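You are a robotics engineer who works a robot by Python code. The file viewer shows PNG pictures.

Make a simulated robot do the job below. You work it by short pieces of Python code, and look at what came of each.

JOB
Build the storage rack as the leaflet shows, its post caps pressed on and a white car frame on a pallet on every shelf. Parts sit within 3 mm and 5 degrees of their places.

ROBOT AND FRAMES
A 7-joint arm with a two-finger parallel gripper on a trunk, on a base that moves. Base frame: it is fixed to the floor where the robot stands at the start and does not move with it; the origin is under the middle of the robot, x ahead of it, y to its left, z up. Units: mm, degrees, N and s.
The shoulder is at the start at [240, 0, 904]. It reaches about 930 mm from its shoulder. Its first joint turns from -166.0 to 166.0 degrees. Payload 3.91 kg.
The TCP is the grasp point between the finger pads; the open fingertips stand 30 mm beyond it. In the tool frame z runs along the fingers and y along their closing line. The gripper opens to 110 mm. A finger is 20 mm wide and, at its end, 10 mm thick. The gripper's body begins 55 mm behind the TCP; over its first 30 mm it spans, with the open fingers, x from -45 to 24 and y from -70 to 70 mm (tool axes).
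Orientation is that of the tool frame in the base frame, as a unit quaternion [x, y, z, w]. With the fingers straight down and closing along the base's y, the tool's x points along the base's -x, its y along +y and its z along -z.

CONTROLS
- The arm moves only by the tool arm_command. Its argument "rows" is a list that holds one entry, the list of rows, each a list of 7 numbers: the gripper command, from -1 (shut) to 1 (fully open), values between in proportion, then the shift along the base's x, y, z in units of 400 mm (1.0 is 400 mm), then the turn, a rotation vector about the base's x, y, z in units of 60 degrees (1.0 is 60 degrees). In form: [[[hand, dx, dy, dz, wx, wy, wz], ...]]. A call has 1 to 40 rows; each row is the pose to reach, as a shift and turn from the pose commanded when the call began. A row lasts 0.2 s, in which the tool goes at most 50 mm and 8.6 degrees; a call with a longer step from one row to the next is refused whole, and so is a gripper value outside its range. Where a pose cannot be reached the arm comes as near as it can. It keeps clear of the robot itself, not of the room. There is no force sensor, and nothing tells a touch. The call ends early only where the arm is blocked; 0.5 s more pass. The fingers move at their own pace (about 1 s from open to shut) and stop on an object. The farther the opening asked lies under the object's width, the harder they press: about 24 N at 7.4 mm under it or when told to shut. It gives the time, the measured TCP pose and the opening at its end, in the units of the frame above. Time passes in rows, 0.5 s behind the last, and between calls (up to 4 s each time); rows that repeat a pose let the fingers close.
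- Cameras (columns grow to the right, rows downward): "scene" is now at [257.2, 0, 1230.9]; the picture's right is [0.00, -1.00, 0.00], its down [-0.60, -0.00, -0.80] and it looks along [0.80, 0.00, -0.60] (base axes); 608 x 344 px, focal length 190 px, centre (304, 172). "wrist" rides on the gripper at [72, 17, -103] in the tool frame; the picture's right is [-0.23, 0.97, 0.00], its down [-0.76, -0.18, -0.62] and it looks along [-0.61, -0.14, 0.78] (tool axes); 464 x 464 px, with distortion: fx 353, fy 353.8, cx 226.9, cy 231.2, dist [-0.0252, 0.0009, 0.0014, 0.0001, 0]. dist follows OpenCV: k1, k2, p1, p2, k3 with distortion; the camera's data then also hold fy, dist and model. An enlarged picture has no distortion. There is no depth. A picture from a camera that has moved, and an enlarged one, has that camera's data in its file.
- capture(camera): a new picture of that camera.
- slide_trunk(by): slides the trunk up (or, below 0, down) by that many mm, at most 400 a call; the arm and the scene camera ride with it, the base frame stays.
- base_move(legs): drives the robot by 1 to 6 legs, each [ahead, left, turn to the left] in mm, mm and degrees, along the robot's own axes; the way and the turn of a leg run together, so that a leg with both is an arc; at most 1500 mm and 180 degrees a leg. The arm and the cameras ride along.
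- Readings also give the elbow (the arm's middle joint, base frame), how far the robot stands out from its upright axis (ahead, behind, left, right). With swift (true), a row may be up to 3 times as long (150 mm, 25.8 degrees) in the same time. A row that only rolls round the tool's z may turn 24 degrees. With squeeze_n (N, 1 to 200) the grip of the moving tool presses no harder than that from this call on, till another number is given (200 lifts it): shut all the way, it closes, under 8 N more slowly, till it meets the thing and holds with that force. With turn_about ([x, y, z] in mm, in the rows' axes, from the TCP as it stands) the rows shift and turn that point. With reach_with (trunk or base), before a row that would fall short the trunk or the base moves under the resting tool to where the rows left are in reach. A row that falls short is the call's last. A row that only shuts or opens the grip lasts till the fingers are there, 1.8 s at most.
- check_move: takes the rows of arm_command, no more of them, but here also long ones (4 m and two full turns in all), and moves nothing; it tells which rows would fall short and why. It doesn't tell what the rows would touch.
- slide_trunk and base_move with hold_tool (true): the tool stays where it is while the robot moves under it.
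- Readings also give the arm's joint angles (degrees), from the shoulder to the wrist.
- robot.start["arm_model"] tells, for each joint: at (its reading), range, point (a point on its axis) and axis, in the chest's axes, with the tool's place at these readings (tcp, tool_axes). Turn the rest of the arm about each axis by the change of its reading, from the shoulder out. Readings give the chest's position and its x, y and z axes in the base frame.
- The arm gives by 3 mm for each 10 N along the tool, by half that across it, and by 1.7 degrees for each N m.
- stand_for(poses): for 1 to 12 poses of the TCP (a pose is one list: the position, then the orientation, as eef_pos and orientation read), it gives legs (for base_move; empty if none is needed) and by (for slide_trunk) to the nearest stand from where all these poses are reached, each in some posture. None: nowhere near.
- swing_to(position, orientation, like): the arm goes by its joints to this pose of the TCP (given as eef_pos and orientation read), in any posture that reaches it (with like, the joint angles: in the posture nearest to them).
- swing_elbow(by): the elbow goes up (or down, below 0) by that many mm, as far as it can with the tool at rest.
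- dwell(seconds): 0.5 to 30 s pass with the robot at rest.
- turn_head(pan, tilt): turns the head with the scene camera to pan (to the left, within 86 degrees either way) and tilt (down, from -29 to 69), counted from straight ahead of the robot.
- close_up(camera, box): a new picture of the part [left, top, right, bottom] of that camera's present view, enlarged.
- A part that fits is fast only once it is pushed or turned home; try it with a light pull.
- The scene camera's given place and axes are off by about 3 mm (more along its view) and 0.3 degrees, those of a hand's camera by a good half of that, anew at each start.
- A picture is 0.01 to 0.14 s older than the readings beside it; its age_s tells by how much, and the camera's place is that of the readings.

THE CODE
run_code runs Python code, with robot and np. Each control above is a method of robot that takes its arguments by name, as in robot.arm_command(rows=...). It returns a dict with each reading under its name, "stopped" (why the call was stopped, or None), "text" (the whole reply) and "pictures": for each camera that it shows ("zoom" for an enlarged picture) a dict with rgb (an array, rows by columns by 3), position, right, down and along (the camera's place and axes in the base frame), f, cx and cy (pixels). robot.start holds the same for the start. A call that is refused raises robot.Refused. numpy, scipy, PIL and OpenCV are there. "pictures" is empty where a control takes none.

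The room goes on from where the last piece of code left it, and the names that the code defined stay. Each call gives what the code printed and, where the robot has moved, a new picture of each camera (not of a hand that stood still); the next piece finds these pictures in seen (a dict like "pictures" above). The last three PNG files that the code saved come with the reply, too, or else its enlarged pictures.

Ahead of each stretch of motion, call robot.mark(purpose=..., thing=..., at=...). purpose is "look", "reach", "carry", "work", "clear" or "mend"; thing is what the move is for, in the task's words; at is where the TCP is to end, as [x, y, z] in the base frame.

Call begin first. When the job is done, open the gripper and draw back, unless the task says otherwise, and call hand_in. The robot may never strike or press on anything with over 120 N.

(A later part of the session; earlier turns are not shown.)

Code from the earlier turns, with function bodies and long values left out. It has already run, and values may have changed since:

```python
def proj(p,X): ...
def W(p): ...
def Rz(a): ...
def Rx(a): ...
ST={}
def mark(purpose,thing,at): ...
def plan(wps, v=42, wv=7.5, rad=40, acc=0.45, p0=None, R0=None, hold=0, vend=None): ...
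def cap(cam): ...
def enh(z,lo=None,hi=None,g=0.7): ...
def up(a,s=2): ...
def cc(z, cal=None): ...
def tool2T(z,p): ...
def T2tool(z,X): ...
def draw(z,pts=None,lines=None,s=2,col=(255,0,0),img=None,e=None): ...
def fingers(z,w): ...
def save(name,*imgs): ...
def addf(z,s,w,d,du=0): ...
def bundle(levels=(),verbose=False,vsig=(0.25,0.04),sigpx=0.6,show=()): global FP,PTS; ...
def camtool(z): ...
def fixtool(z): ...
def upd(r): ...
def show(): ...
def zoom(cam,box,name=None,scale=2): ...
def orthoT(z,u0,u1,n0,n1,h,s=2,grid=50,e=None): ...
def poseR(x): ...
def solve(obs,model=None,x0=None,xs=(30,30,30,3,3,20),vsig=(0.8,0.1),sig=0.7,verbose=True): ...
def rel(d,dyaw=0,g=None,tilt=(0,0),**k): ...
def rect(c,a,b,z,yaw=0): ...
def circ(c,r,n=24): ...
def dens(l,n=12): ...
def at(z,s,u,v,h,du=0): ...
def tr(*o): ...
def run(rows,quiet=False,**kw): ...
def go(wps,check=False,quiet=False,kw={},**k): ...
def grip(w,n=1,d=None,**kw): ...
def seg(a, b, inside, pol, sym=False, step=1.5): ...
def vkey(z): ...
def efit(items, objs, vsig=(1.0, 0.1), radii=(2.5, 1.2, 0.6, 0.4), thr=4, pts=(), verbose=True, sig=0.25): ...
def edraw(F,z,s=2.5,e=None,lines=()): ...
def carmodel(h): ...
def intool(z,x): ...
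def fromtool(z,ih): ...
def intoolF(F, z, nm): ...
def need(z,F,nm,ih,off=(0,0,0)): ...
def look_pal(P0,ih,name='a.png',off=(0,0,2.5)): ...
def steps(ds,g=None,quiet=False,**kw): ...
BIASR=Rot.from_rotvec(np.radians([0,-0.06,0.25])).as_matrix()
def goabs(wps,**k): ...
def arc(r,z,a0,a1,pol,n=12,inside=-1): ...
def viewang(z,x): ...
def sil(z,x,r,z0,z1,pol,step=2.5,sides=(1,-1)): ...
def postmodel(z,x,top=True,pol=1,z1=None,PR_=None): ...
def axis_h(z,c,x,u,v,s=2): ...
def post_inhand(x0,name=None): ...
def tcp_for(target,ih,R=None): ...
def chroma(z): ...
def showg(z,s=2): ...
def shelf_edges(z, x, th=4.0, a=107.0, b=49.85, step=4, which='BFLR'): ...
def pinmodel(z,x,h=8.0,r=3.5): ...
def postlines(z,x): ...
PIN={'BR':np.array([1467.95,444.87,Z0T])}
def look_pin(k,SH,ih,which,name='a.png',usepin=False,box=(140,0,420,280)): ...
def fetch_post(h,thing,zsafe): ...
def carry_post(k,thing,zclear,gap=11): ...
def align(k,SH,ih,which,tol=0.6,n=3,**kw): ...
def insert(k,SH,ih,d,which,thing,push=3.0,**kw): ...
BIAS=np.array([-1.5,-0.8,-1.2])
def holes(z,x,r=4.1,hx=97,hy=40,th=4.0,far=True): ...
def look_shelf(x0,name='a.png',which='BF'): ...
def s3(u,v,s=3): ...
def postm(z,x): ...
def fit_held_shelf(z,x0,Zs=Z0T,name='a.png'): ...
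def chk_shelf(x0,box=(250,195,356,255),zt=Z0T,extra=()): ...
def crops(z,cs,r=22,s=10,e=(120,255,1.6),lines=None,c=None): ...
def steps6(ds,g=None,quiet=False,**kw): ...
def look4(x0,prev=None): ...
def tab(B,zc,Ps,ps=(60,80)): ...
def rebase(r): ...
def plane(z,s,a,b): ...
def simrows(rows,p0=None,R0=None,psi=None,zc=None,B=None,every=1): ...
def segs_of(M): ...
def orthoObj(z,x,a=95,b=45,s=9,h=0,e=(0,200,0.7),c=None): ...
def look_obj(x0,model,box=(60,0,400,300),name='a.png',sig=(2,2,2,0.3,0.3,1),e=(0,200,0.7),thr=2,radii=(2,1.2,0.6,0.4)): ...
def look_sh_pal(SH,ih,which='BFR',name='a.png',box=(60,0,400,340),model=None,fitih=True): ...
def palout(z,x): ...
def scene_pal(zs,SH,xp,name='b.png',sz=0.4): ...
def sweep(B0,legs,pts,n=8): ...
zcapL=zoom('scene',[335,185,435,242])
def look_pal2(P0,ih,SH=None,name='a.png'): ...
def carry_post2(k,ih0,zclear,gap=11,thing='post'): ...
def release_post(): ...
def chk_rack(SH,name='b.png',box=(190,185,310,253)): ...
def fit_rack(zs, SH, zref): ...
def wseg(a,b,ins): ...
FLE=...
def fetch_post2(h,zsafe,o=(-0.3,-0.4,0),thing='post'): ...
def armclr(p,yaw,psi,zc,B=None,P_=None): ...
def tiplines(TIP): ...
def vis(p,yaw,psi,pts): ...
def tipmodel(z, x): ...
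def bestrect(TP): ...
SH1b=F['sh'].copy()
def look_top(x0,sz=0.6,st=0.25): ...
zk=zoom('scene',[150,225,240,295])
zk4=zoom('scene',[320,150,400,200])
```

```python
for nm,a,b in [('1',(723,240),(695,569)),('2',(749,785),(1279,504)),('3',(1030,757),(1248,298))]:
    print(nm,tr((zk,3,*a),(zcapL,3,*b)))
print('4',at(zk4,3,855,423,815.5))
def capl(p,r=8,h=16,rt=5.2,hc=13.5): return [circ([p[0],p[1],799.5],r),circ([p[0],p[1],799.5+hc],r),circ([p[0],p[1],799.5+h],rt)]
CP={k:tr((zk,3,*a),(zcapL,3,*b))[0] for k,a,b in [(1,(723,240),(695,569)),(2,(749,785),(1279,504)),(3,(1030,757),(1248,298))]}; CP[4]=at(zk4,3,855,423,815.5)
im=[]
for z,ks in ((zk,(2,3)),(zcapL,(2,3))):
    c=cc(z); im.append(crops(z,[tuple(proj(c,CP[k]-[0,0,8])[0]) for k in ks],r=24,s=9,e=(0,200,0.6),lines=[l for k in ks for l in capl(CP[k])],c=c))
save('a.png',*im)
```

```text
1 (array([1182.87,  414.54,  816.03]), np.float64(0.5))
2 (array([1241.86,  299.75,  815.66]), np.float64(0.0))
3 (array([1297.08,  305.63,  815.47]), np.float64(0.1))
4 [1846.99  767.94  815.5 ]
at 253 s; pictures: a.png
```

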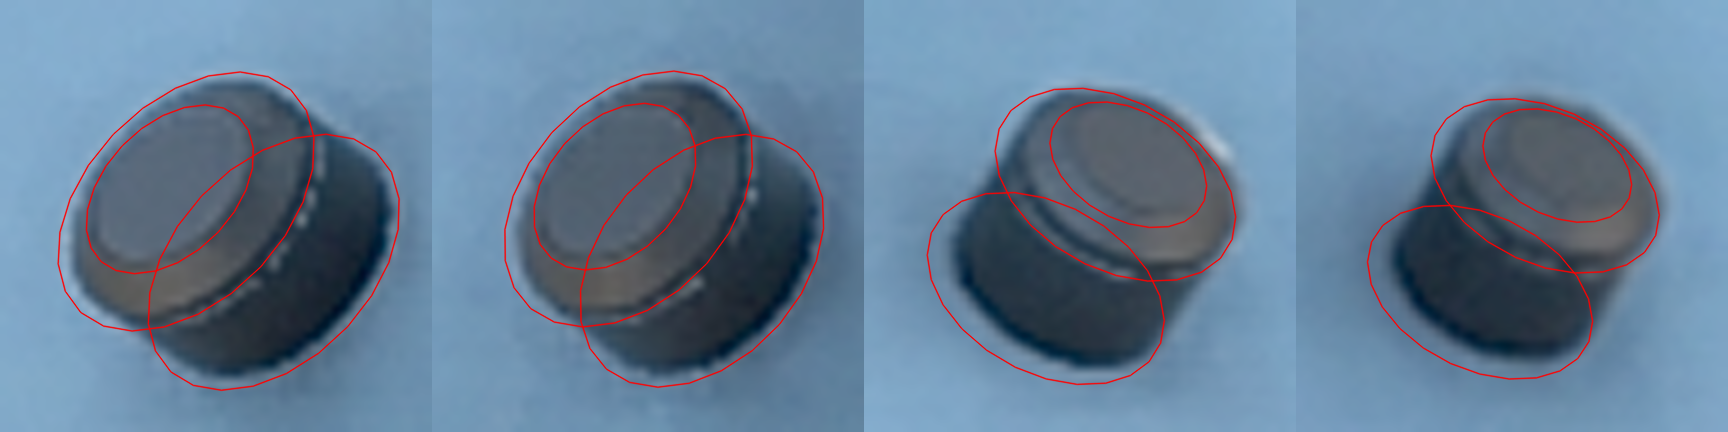

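```python
steps([(0.2,-0.7,1.5),(0.2,-1.3,2.2)],quiet=True)
mark('clear','second shelf',[1372,405,1040])
grip(110)
mark('reach','post cap',[CP[4][0],CP[4][1],832])
p=ST['cp']+BIAS
wps=[((p[0],p[1],1045),180,110),((1600,520,1045),180,60),((CP[4][0]+6,CP[4][1],930),180,34),((CP[4][0]+1,CP[4][1],862),180,32)]
simrows(plan(wps,rad=[22,80,35],vend=9,p0=p,R0=BIASR@ST['cR']),every=3)
goabs(wps,rad=[22,80,35],vend=9,check=True)
zs=zoom('scene',[172,192,280,262]); save('b.png',up(enh(zs),3))
zv=zoom('wrist',[165,60,295,190]); save('a.png',draw(zv,lines=capl(CP[4],7.5,15.5,4.9,13.2),e=(0,200,0.6)))
```

```text
grip 110 -> 109.9 None [1372.03  405.95 1002.77]
0 [1372.  406. 1012.] yaw -180 q [-104, 106, 83, 128, 73, 86, 67] elb [1263.   62. 1231.] arm clr 242 hand clr 130
3 [1446.  444. 1046.] yaw -180 q [-93, 108, 77, 128, 69, 89, 54] elb [1264.  131. 1246.] arm clr 226 hand clr 107
6 [1556.  500. 1045.] yaw -180 q [-72, 108, 79, 124, 70, 89, 37] elb [1291.  254. 1245.] arm clr 208 hand clr 104
9 [1652.  573. 1022.] yaw -180 q [-50, 106, 86, 111, 74, 88, 30] elb [1358.  363. 1230.] arm clr 190 hand clr 156
12 [1736.  655.  984.] yaw -180 q [-31, 102, 93, 91, 78, 87, 31] elb [1448.  436. 1203.] arm clr 162 hand clr 247
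15 [1820.  737.  946.] yaw -180 q [-10, 97, 99, 62, 80, 86, 40] elb [1569.  477. 1170.] arm clr 157 hand clr 330
18 [1849.  770.  880.] yaw -180 q [0, 91, 102, 44, 82, 82, 48] elb [1636.  480. 1126.] arm clr 181 hand clr 374
20 [1848.  770.  863.] yaw -180 q [1, 89, 102, 43, 82, 81, 48] elb [1637.  480. 1117.] arm clr 179 hand clr 377
t 259.3 p [1847.08  768.18  863.44] eef [1846.98  768.41  863.6 ] yaw -179.69 zaxis deg [-0.3   0.34] w 32.0 | q [  0.  90. 103.  43.  81.  81.  48.] elb [1635.  478. 1120.] chest z 1126.3 stopped None
   meas-cmd [-2.41 -0.56  0.24] eef-cmd [-2.51 -0.33  0.4 ] rot [0.34 0.24 0.55]
at 259 s; pictures: scene, wrist, b.png, a.png
```

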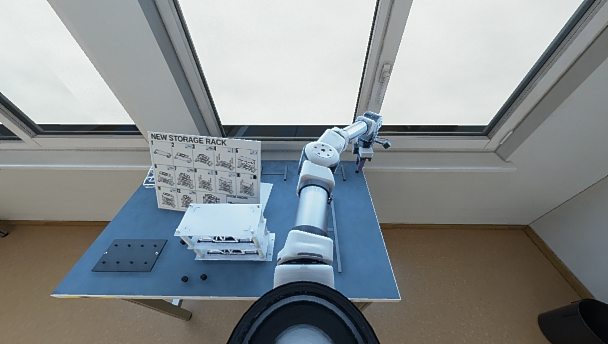

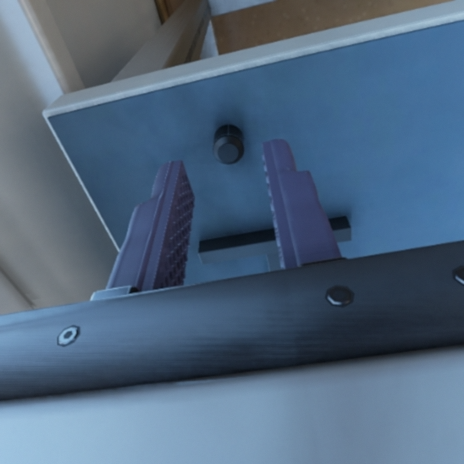

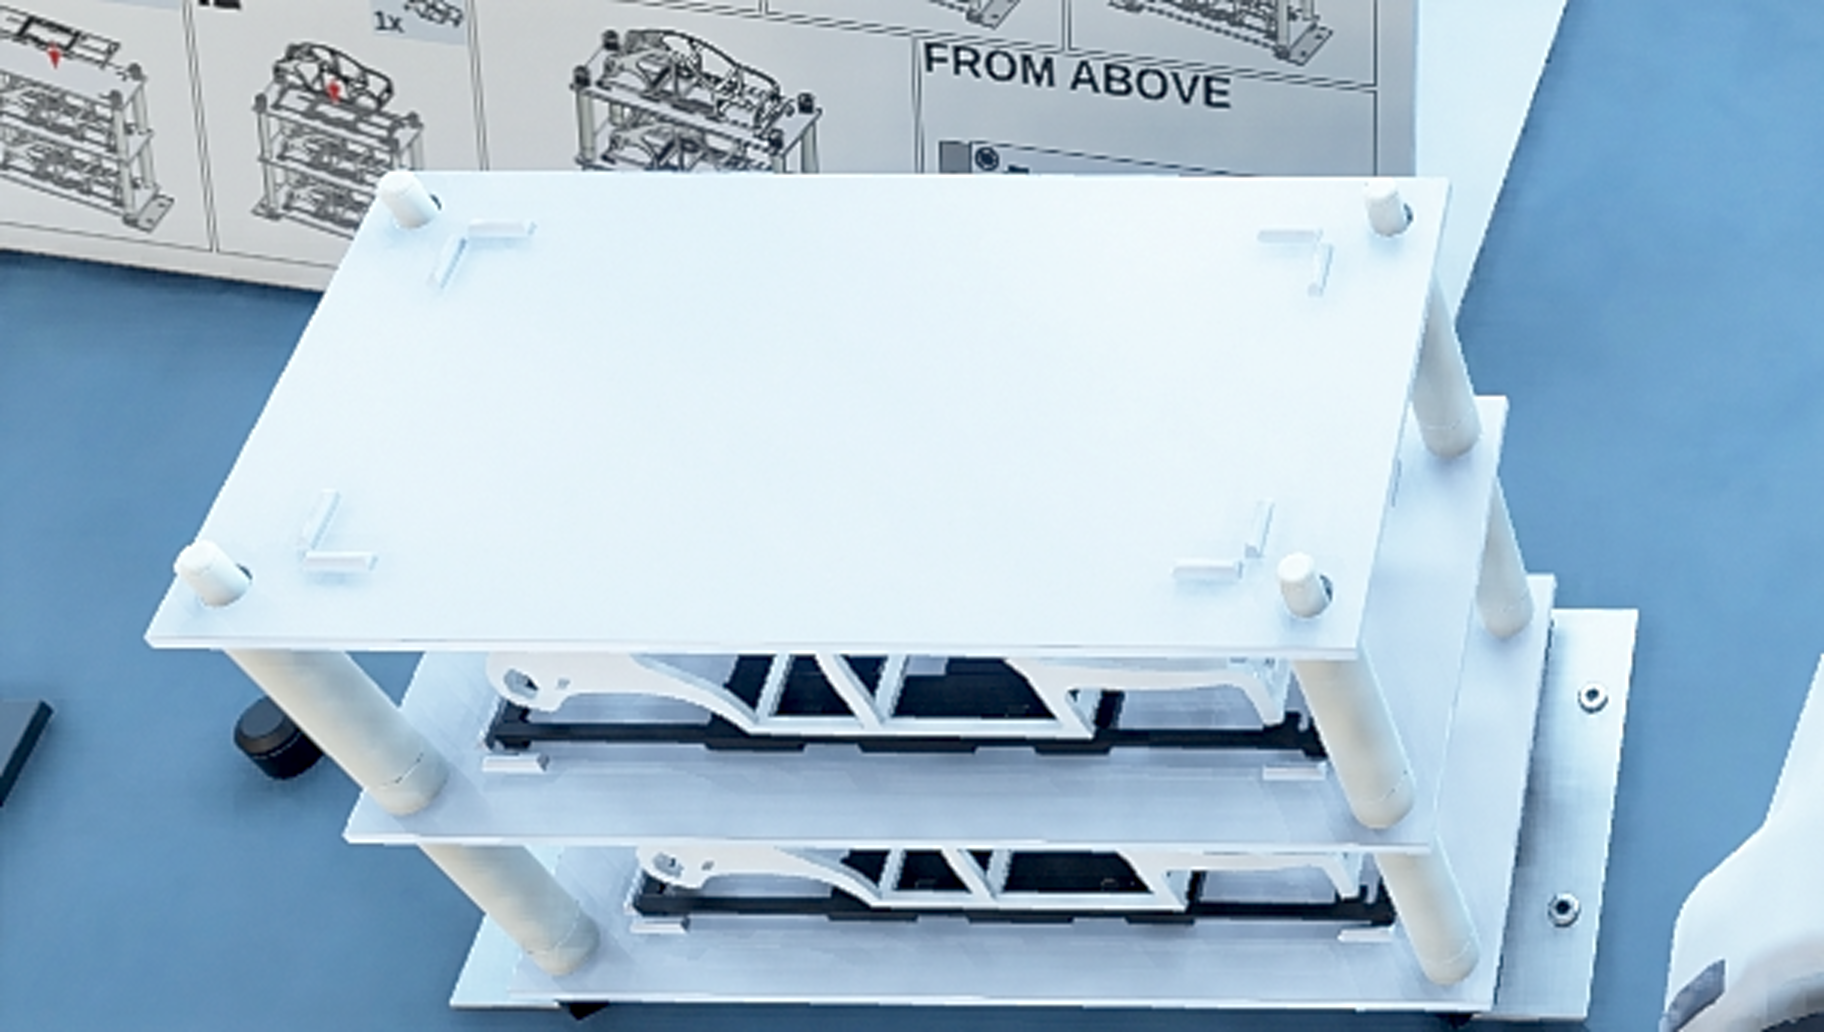

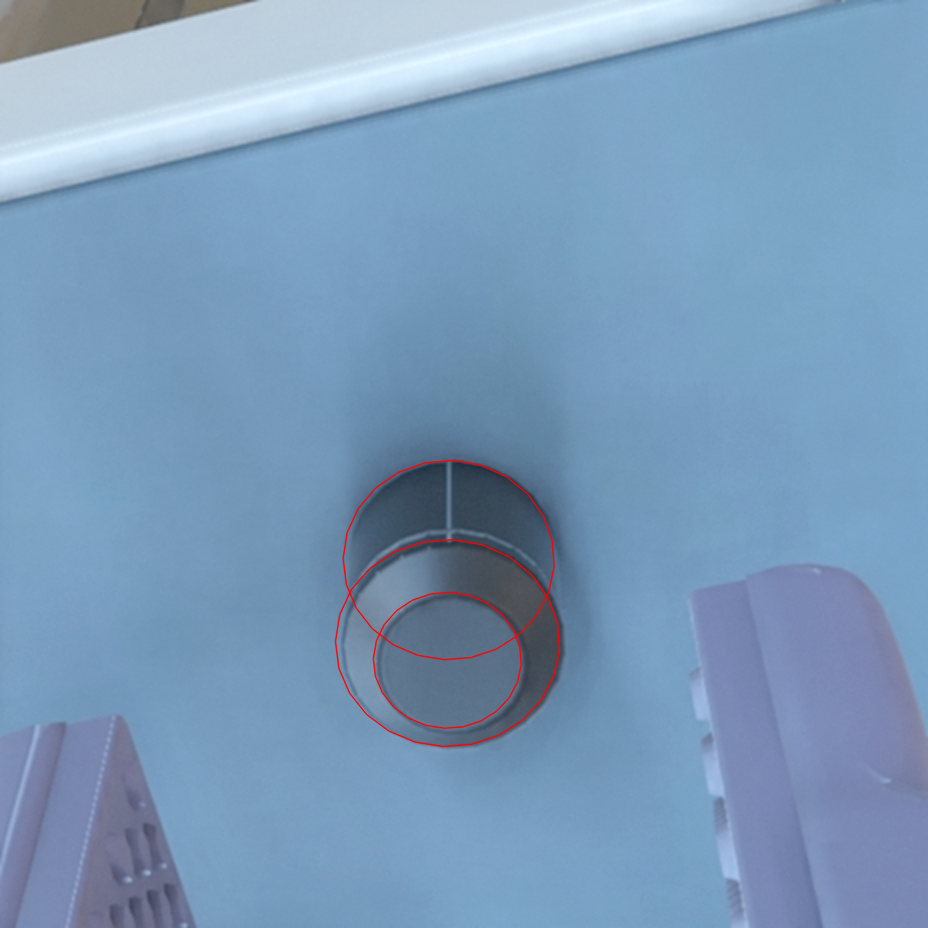

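```python
SH2=np.array([1370.5,405.5,975.1,0,0,0.0])
def fit_all(z,name=None):
    F=efit([(z,'s1',shelf_edges(z,SH1b,step=3,which='FR')),(z,'W',FLE),(z,'sh',shelf_edges(z,SH2,step=2.5))],{'s1':(np.r_[SH1b[:2],894.85,0,0,0],[1,1,0.15,0.1,0.1,0.3]),'sh':(SH2,[2,2,0.25,0.15,0.15,0.6])},vsig=(1.3,0.12))
    if name: save(name,edraw(F,z,3))
    return F
F=fit_all(zs); SH2=F['sh'].copy()
CR,CH,CC=7.42,15.4,13.1
def capmodel(z,x,pol=-1,far=True,half=80):
    a,_=viewang(z,x); m=arc(CR,0,a-half,a+half,pol,22)
    if far: m+=sil(z,x,CR,1,CC-1,pol,1.2)+arc(CR,CC,a+100,a+260,pol,22)
    return m
def look_cap(x0,sz=0.7,name='a.png',held=False,e=(0,200,0.6)):
    x0=np.array(x0,float); c=proj(cc(cap('wrist')),x0[:3]+[0,0,8])[0]; z=zoom('wrist',[c[0]-45,c[1]-45,c[0]+45,c[1]+45])
    m=capmodel(z,x0)
    if held: a,_=viewang(z,x0); m=arc(CR,0,a-55,a+55,-1,22)+arc(CR,CC,a+135,a+225,-1,16)
    F=efit([(z,'c',m)],{'c':(x0,[3,3,sz,0.01,0.01,0.001])},vsig=(0.01,0.01),radii=(2.5,1.2,0.5),thr=1.5,verbose=False)
    t=intoolF(F,z,'c'); print('cap',F['c'][:3],'inl',(abs(F['_er'][0])<0.25).sum(),len(m),'bottom in tool',t[0])
    if name: save(name,edraw(F,z,2,e=e))
    return F['c'],t
x,t=look_cap([*CP[4][:2],799.6,0,0,0])
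d=x[:3]+[0,0,34.3]-ST['p']; print(d)
go([rel(d,-0.3,26)],vend=7)
x,t=look_cap(np.r_[x[:2],799.6,0,0,0])
```

```text
s1 [1370.46  404.38  894.85   -0.02   -0.05    0.27] sd [0.14 0.16 0.15 0.1  0.1  0.06]
sh [1369.95  405.49  975.14    0.33   -0.3     0.09] sd [0.2  0.23 0.2  0.08 0.06 0.04]
 views [('scene', [0.19, -0.32, 0.68, -0.08, -0.09, -0.11])]
 edges [('scene', 's1', '80/106/135', 0.14), ('scene', 'W', '96/111/113', 0.1), ('scene', 'sh', '296/320/324', 0.07)] pts []
cap [1847.11  767.54  800.22] inl 50 62 bottom in tool [ 0.36  1.02 63.22]
[  0.03  -0.64 -28.93]
t 260.4 p [1846.45  768.41  833.97] eef [1847.72  769.11  835.2 ] yaw 179.84 zaxis deg [-0.27  0.23] w 25.9 | q [  1.  87. 103.  41.  82.  79.  49.] elb [1642.  480. 1103.] chest z 1126.3 stopped None
   meas-cmd [-3.08  0.32 -0.31] eef-cmd [-1.8   1.02  0.93] rot [0.23 0.2  0.39]
cap [1846.33  767.6   800.12] inl 44 62 bottom in tool [ 0.05  0.94 33.84]
at 260 s; pictures: scene, wrist, a.png
```

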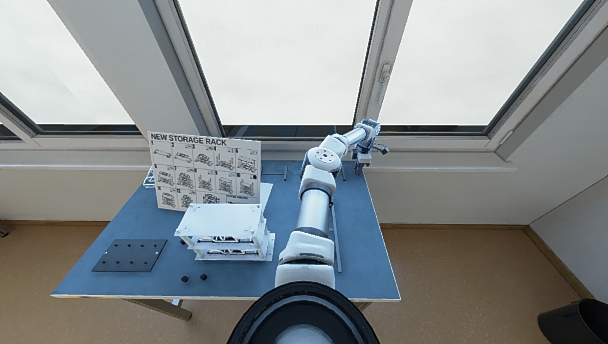

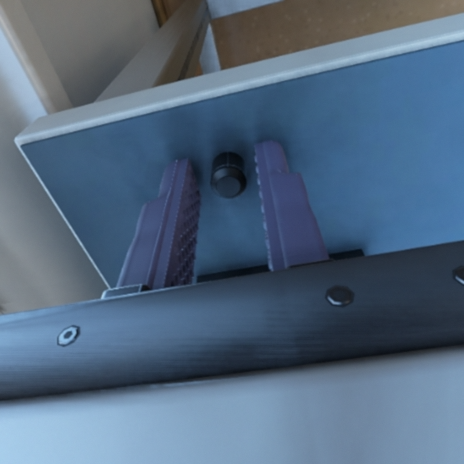

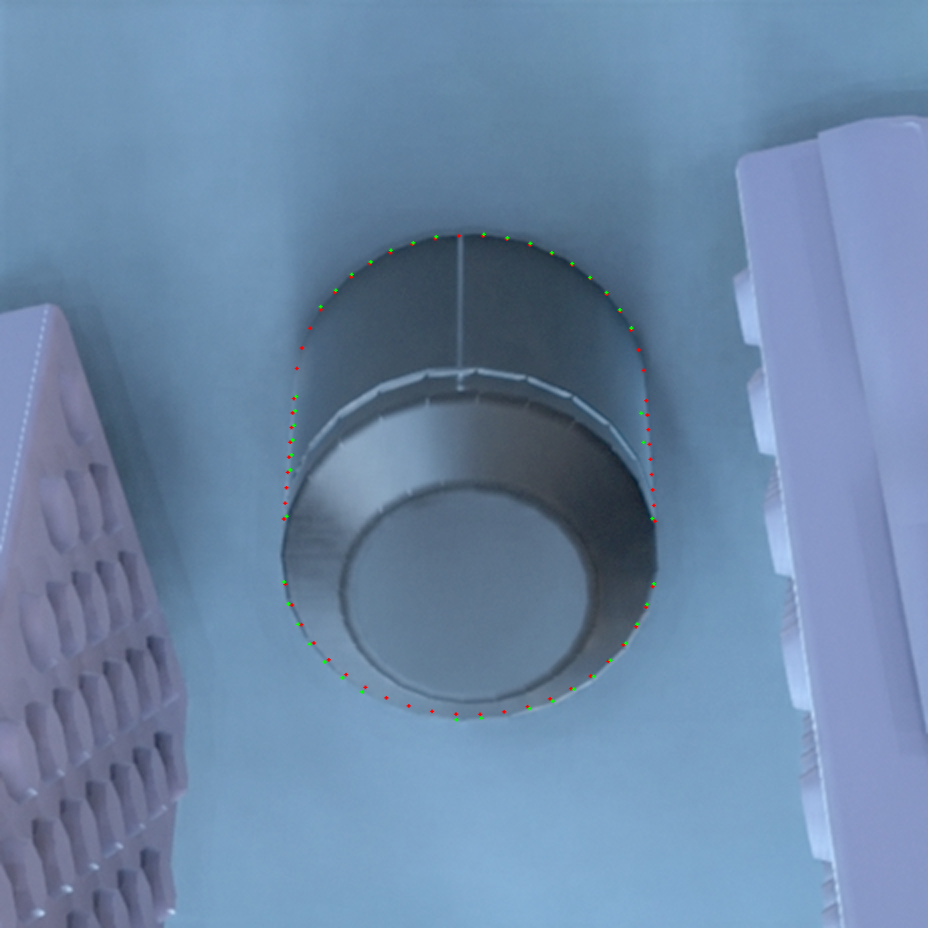

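```python
grip(0)
x,ihk=look_cap(np.r_[x[0],x[1]+0.9,799.7,0,0,0],held=True,name='b.png')
assert 12.5<ST['w']<15.5
for k,sx,sy in [('BL',-1,1),('FL',-1,-1),('BR',1,1),('FR',1,-1)]: PIN[k]=np.r_[(SH2[:3]+Rz(SH2[5])@[sx*97-0.35,sy*40,0])[:2],975.15]
SH2=np.array([SH2[0],SH2[1],975.15,0.1,-0.1,SH2[5]])
def caplines(z,x):
    R=poseR(x); return [circ([0,0,h],r)@R.T+x[:3] for r,h in ((CR,0),(CR,CC),(4.8,CH))]
def look_pin2(k,SH,ih,which,name='a.png',box=(140,0,420,300)):
    zw=zoom('wrist',box); pin0=np.r_[PIN[k],0,0,0]
    c=proj(cc(cap('wrist')),PIN[k]+[0,0,10])[0]; zp=zoom('wrist',[c[0]-45,c[1]-40,c[0]+45,c[1]+50])
    F=efit([(zw,'sh',shelf_edges(zw,SH,which=which,step=2.5))],{'pin':(pin0,[1,1,0.1,0.01,0.01,0.01]),'sh':(SH,[0.01]*6)},radii=(3,1.5,0.8,0.4),thr=2,verbose=False)
    t=intoolF(F,zw,'pin'); d=zw['tR']@(t[0]-ih[0]); print('inliers',[f'{(abs(e)<0.25).sum()}/{len(e)}' for e in F['_er']],'need',d)
    if name:
        a=draw(zp,lines=caplines(zp,fromtool(zp,ih)),e=(0,255,1.0)); xp=fromtool(zp,t)
        draw(zp,lines=[circ(xp[:3],3.5),circ(xp[:3]+[0,0,9.2],3.5)],img=a,col=(255,255,0)); save(name,a,edraw(F,zw,2))
    return d,F
tg=tcp_for(PIN['BR']+[0,0,10+9],ihk); mark('carry','post cap',tg-[0,0,19]); p=ST['cp']+BIAS
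wps=[((p[0]-3,p[1]-4,900),180,0),((1580,530,1055),180,0),((tg[0],tg[1],1055),180,0),(tg,180,0)]
goabs(wps,rad=[35,70,18],vend=6,check=True)
d,F=look_pin2('BR',SH2,ihk,'BFR')
```

```text
grip 0 -> 14.0 None [1846.59  768.38  833.86]
cap [1846.25  768.36  799.95] inl 28 38 bottom in tool [-0.19  0.16 33.92]
t 265.9 p [1466.43  447.34 1031.51] eef [1468.47  445.08 1030.3 ] yaw -179.79 zaxis deg [-0.23 -0.17] w 14.0 | q [-89. 104.  78. 129.  71.  90.  49.] elb [1260.  153. 1225.] chest z 1126.3 stopped None
   meas-cmd [-1.79  0.73  2.24] eef-cmd [ 0.25 -1.53  1.03] rot [-0.16  0.17  0.46]
inliers ['131/134'] need [  1.05  -0.58 -19.25]
at 266 s; pictures: scene, wrist, b.png, a.png
```

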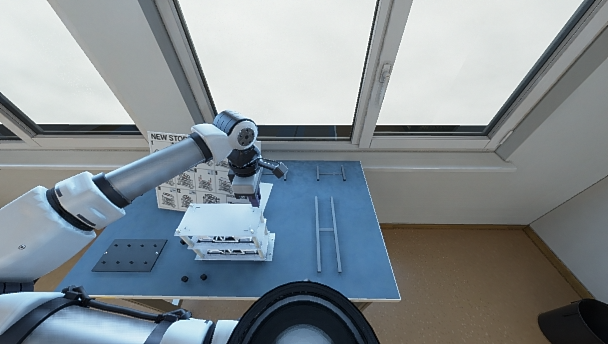

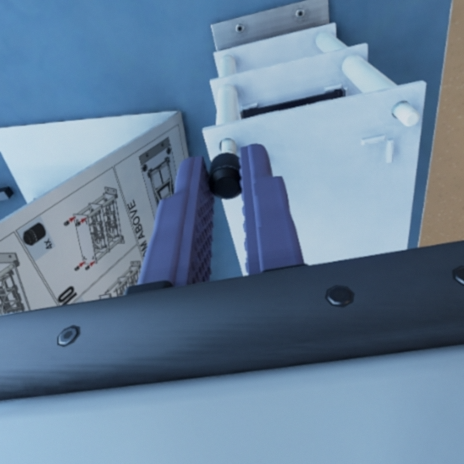

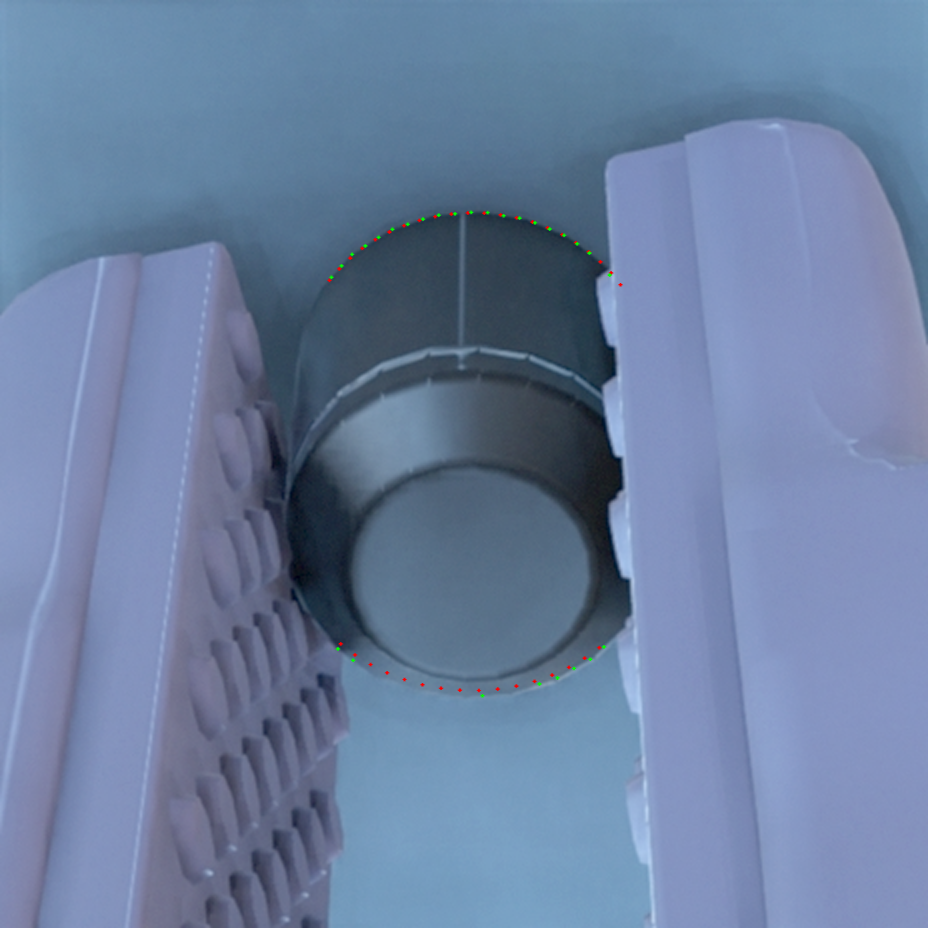

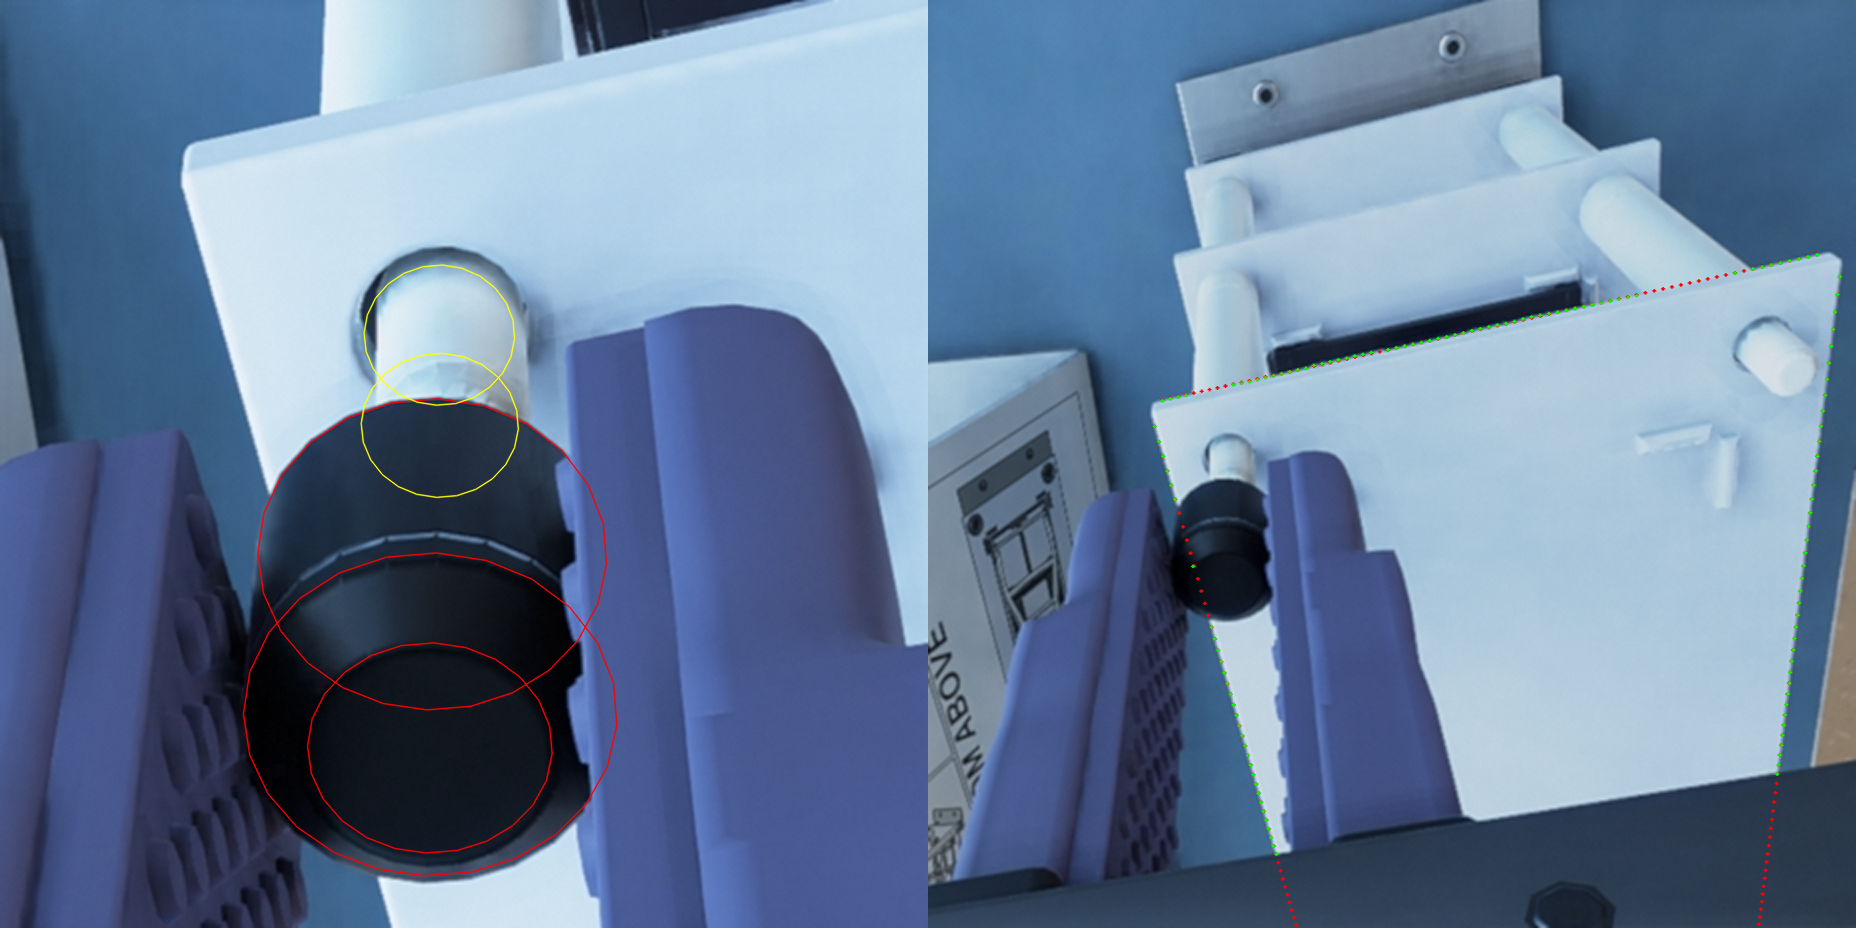

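```python
PIN['BR']+=[-0.1,-0.5,0]
steps([(0.5,-0.9,-3.5),(0.5,-0.9,-6.5)],quiet=True)
d,F=look_pin2('BR',SH2,ihk,'BFR'); print(ST['p']-ST['cp'])
```

```text
inliers ['126/128'] need [  0.64  -0.08 -11.89]
[-2.27  0.45  0.24]
at 267 s; pictures: scene, wrist, a.png
```

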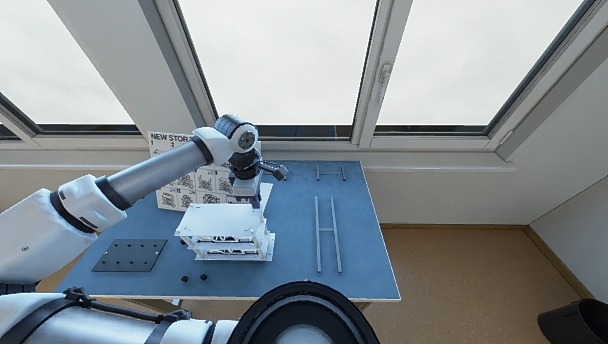

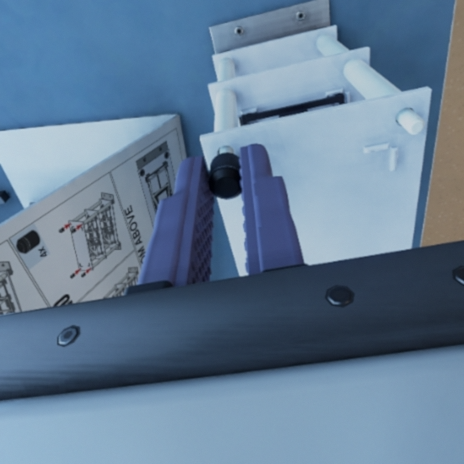

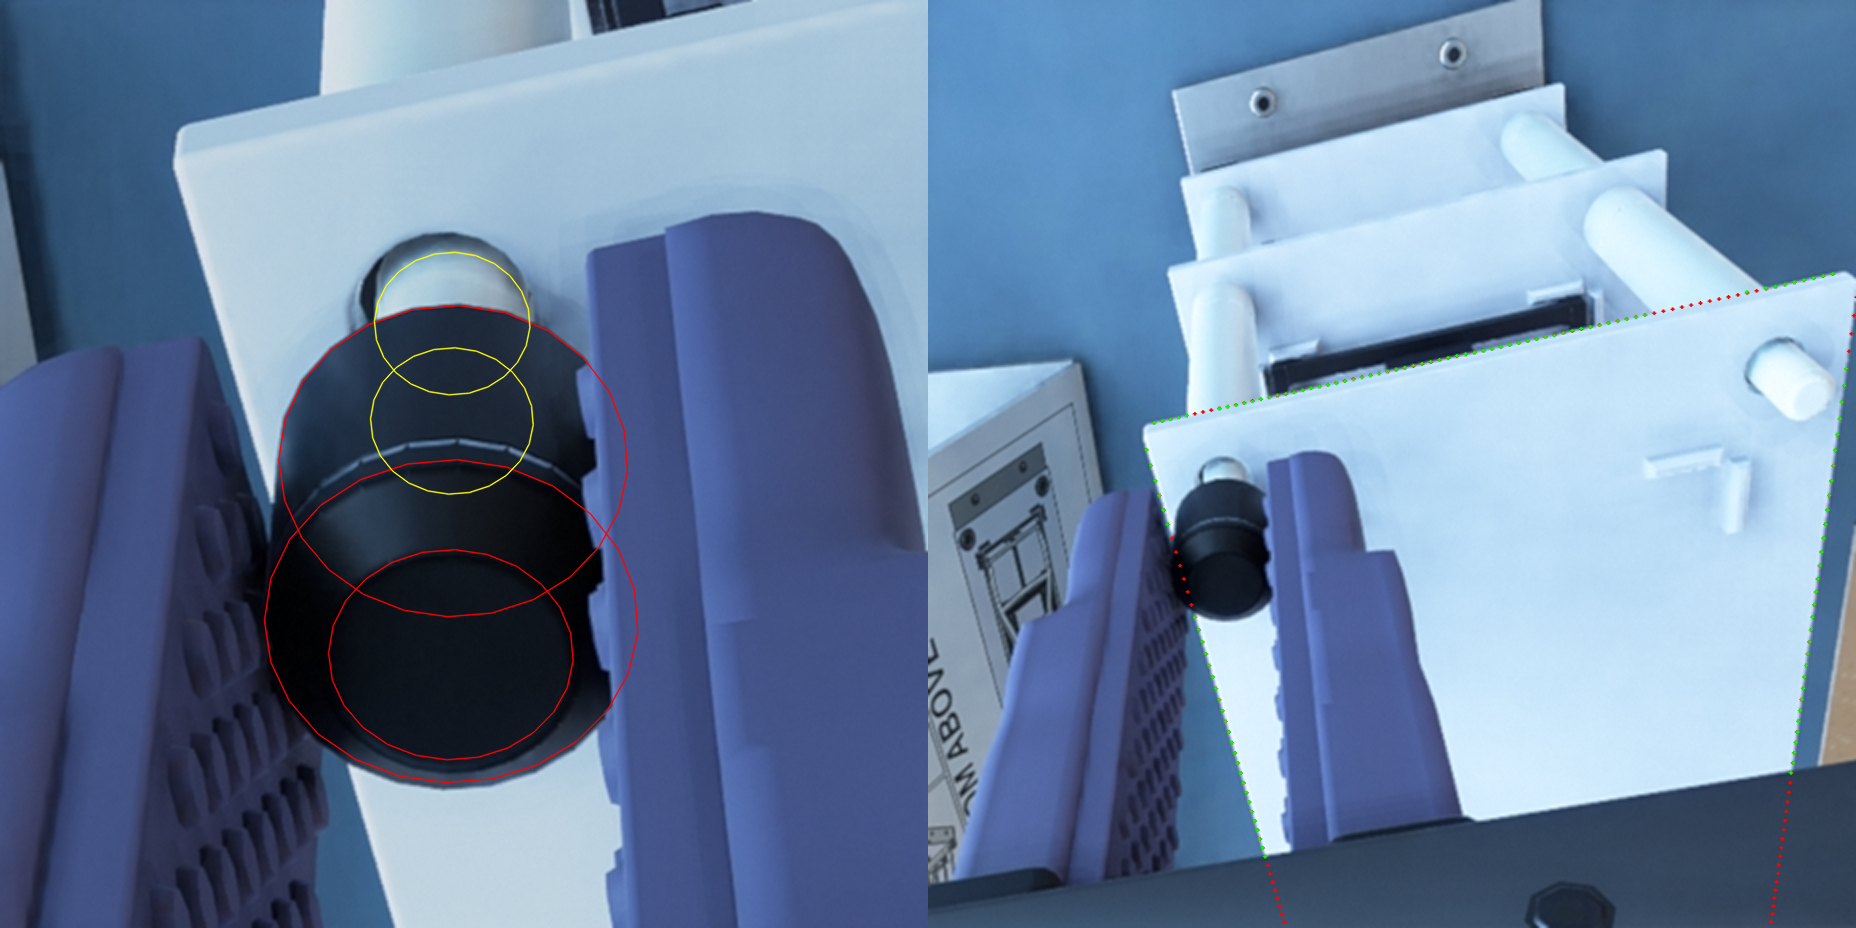

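```python
mark('work','post cap',ST['p']+d)
steps([(0.3,0,-3.5),(0.3,0,-7),(0.3,0,-10.5),(0.3,0,-14)])
def cap_state(k,which,ih,name='a.png',box=(140,0,420,300)):
    x0=fromtool(cap('wrist'),ih)
    x,t=look_cap(x0,held=True,name=None,sz=0.01)
    d,F=look_pin2(k,SH2,ih,which,name=name,box=box); print('load',ST['p']-ST['cp'],ST['pe']-ST['cp'],'w',ST['w']); return d
d=cap_state('BR','BFR',ihk)
```

```text
t 267.7 p [1467.58  446.   1012.25] eef [1467.72  446.85 1011.9 ] yaw -179.67 zaxis deg [-0.19 -0.17] w 14.0 | q [-89. 103.  80. 130.  74.  89.  49.] elb [1256.  154. 1214.] chest z 1126.6 stopped None
   meas-cmd [-1.44  0.29  3.49] eef-cmd [-1.3   1.14  3.13] rot [-0.16  0.13  0.58]
cap [1467.23  445.81  978.34] inl 36 38 bottom in tool [-0.24  0.09 33.92]
inliers ['93/94'] need [ 0.08 -0.84 -0.66]
load [-1.44  0.29  3.49] [-1.3   1.14  3.13] w 14.0
at 268 s; pictures: scene, wrist, a.png
```

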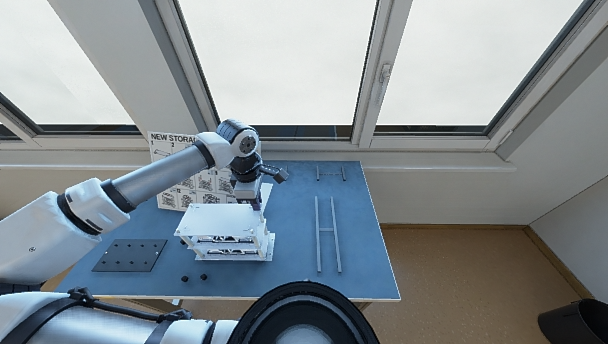

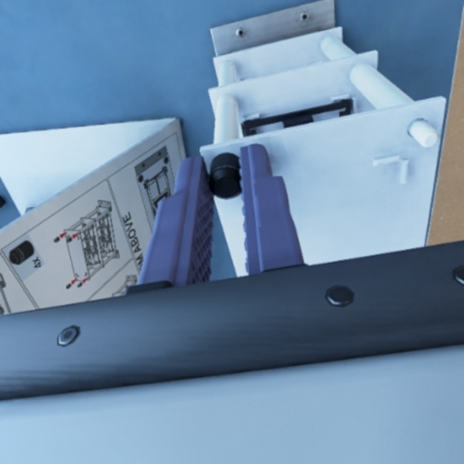

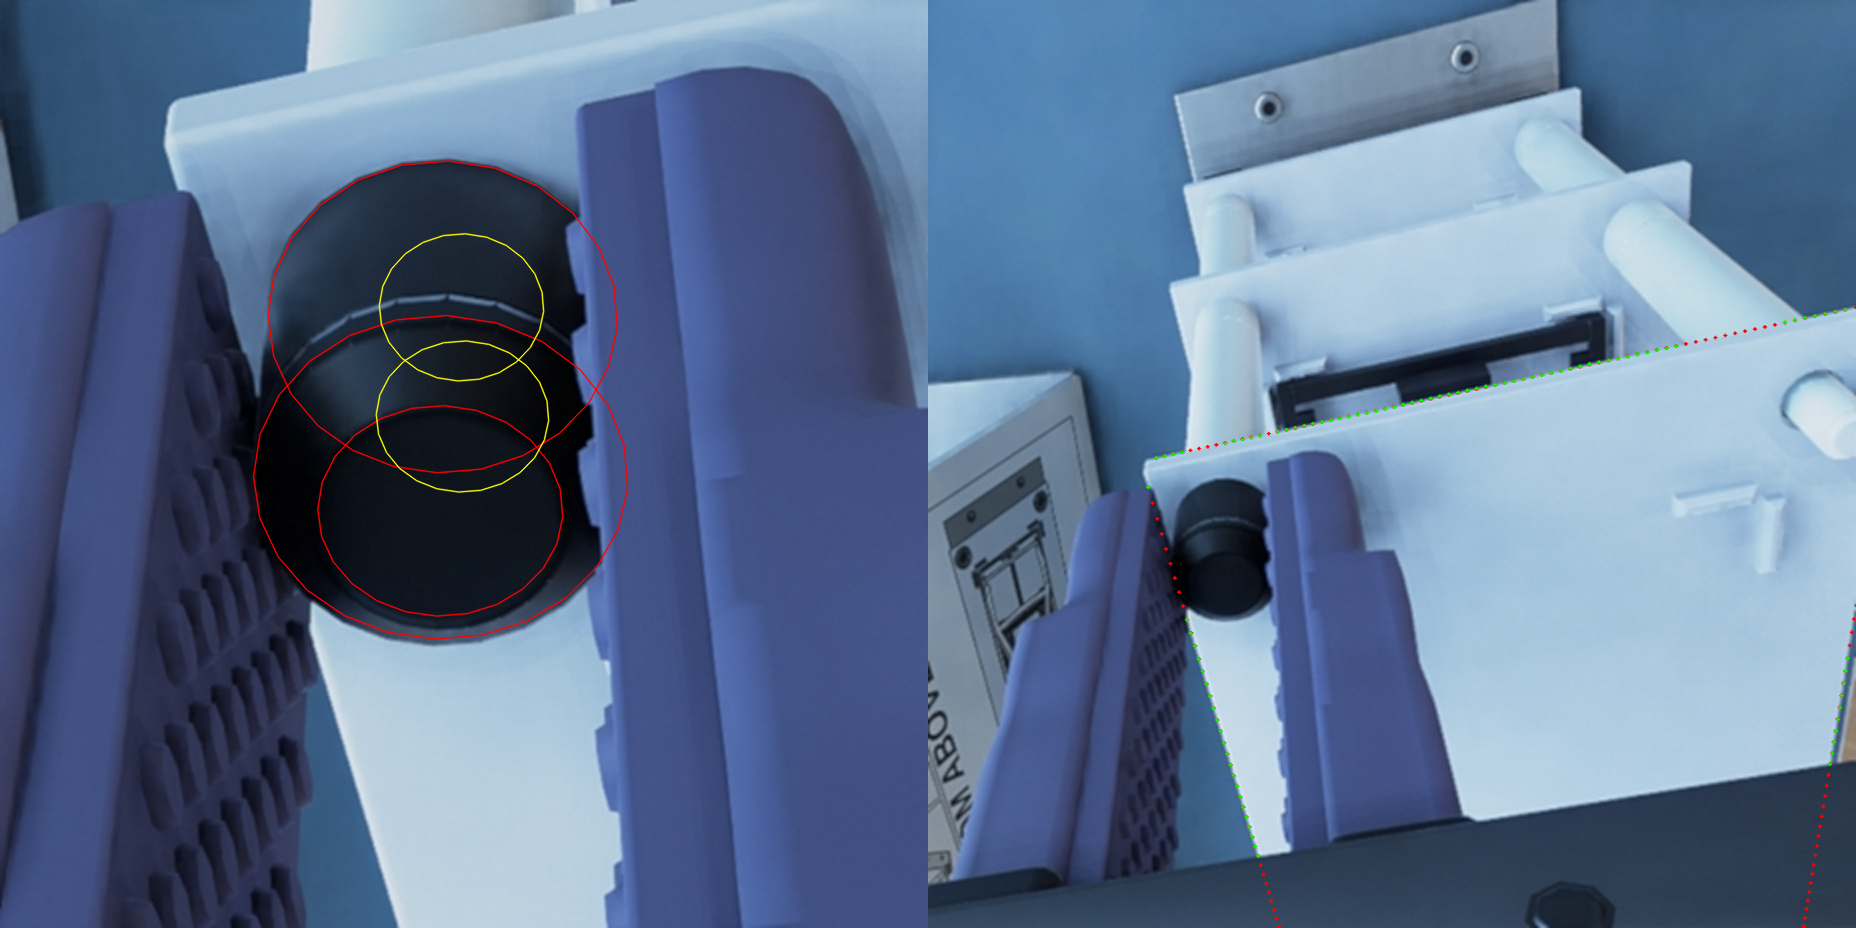

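```python
print(ST.keys())
show()
```

```text
dict_keys(['g', 'r', 'p', 'R', 'w', 'pe', 'Re', 'cp', 'cR'])
t 267.7 p [1467.58  446.   1012.25] eef [1467.72  446.85 1011.9 ] yaw -179.67 zaxis deg [-0.19 -0.17] w 14.0 | q [-89. 103.  80. 130.  74.  89.  49.] elb [1256.  154. 1214.] chest z 1126.6 stopped None
at 268 s; pictures: none, as the robot has not moved
```

```python
d=cap_state('BR','BFR',ihk)
print(ST['cp'],ST['p'],ST['pe'])
save('b.png',up(cap('wrist')['rgb'],2) if False else cap('wrist')['rgb'])
```

```text
cap [1467.23  445.81  978.34] inl 36 38 bottom in tool [-0.24  0.09 33.92]
inliers ['94/94'] need [ 0.09 -0.84 -0.66]
load [-1.44  0.29  3.49] [-1.3   1.14  3.13] w 14.0
[1469.02  445.71 1008.77] [1467.58  446.   1012.25] [1467.72  446.85 1011.9 ]
at 268 s; pictures: a.png, b.png
```

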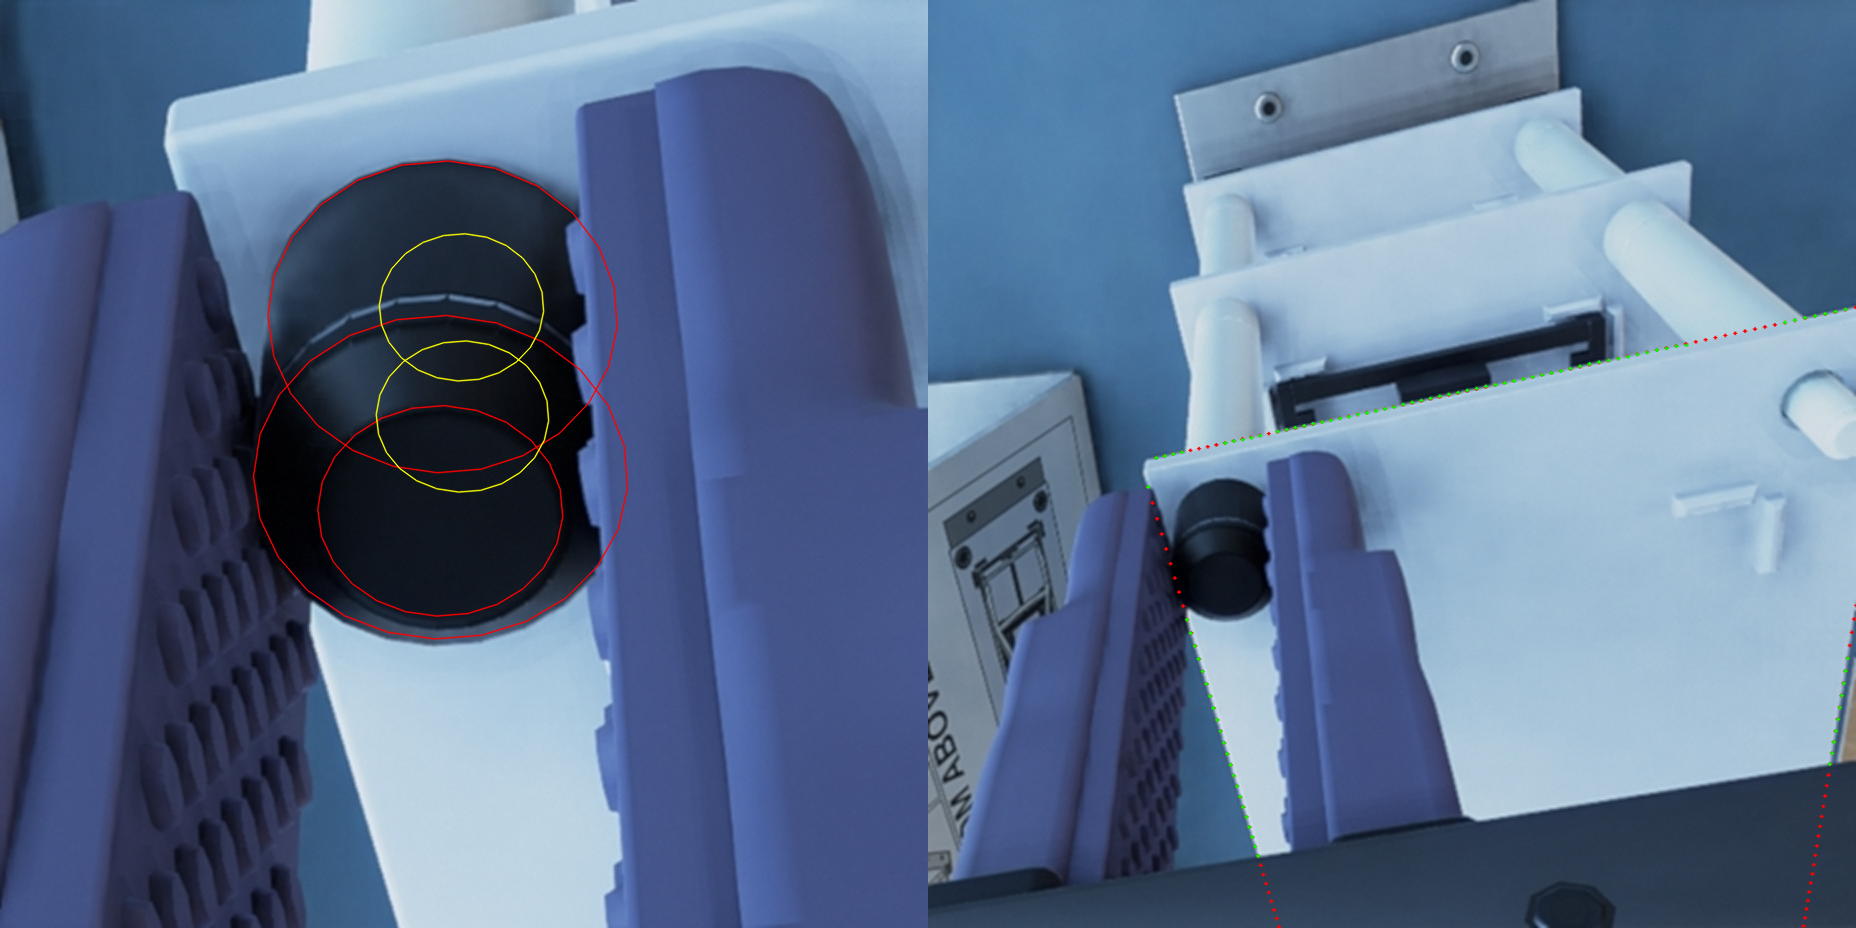

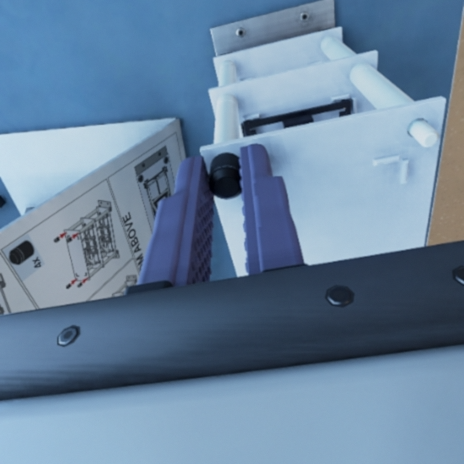

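```python
robot.mark(purpose='work',thing='post cap',at=[float(v) for v in W(np.array([1467.5,445.7,1011.5]),True)] if False else None) if False else None
r=steps([(0,-0.2,-2.5),(0,-0.4,-5),(0,-0.4,-5)])
d=cap_state('BR','BFR',ihk)
```

```text
t 268.4 p [1466.52  444.64 1010.78] eef [1467.75  445.1  1011.1 ] yaw -179.75 zaxis deg [-0.25  0.35] w 14.4 | q [-89. 103.  80. 130.  74.  89.  48.] elb [1260.  149. 1212.] chest z 1126.6 stopped None
   meas-cmd [-2.5  -0.66  7.01] eef-cmd [-1.27 -0.21  7.33] rot [0.35 0.19 0.49]
cap [1465.91  444.86  976.86] inl 22 38 bottom in tool [-0.46 -0.01 33.92]
inliers ['93/94'] need [ 0.13 -0.11  0.  ]
load [-2.5  -0.66  7.01] [-1.27 -0.21  7.33] w 14.4
at 268 s; pictures: scene, wrist, a.png
```

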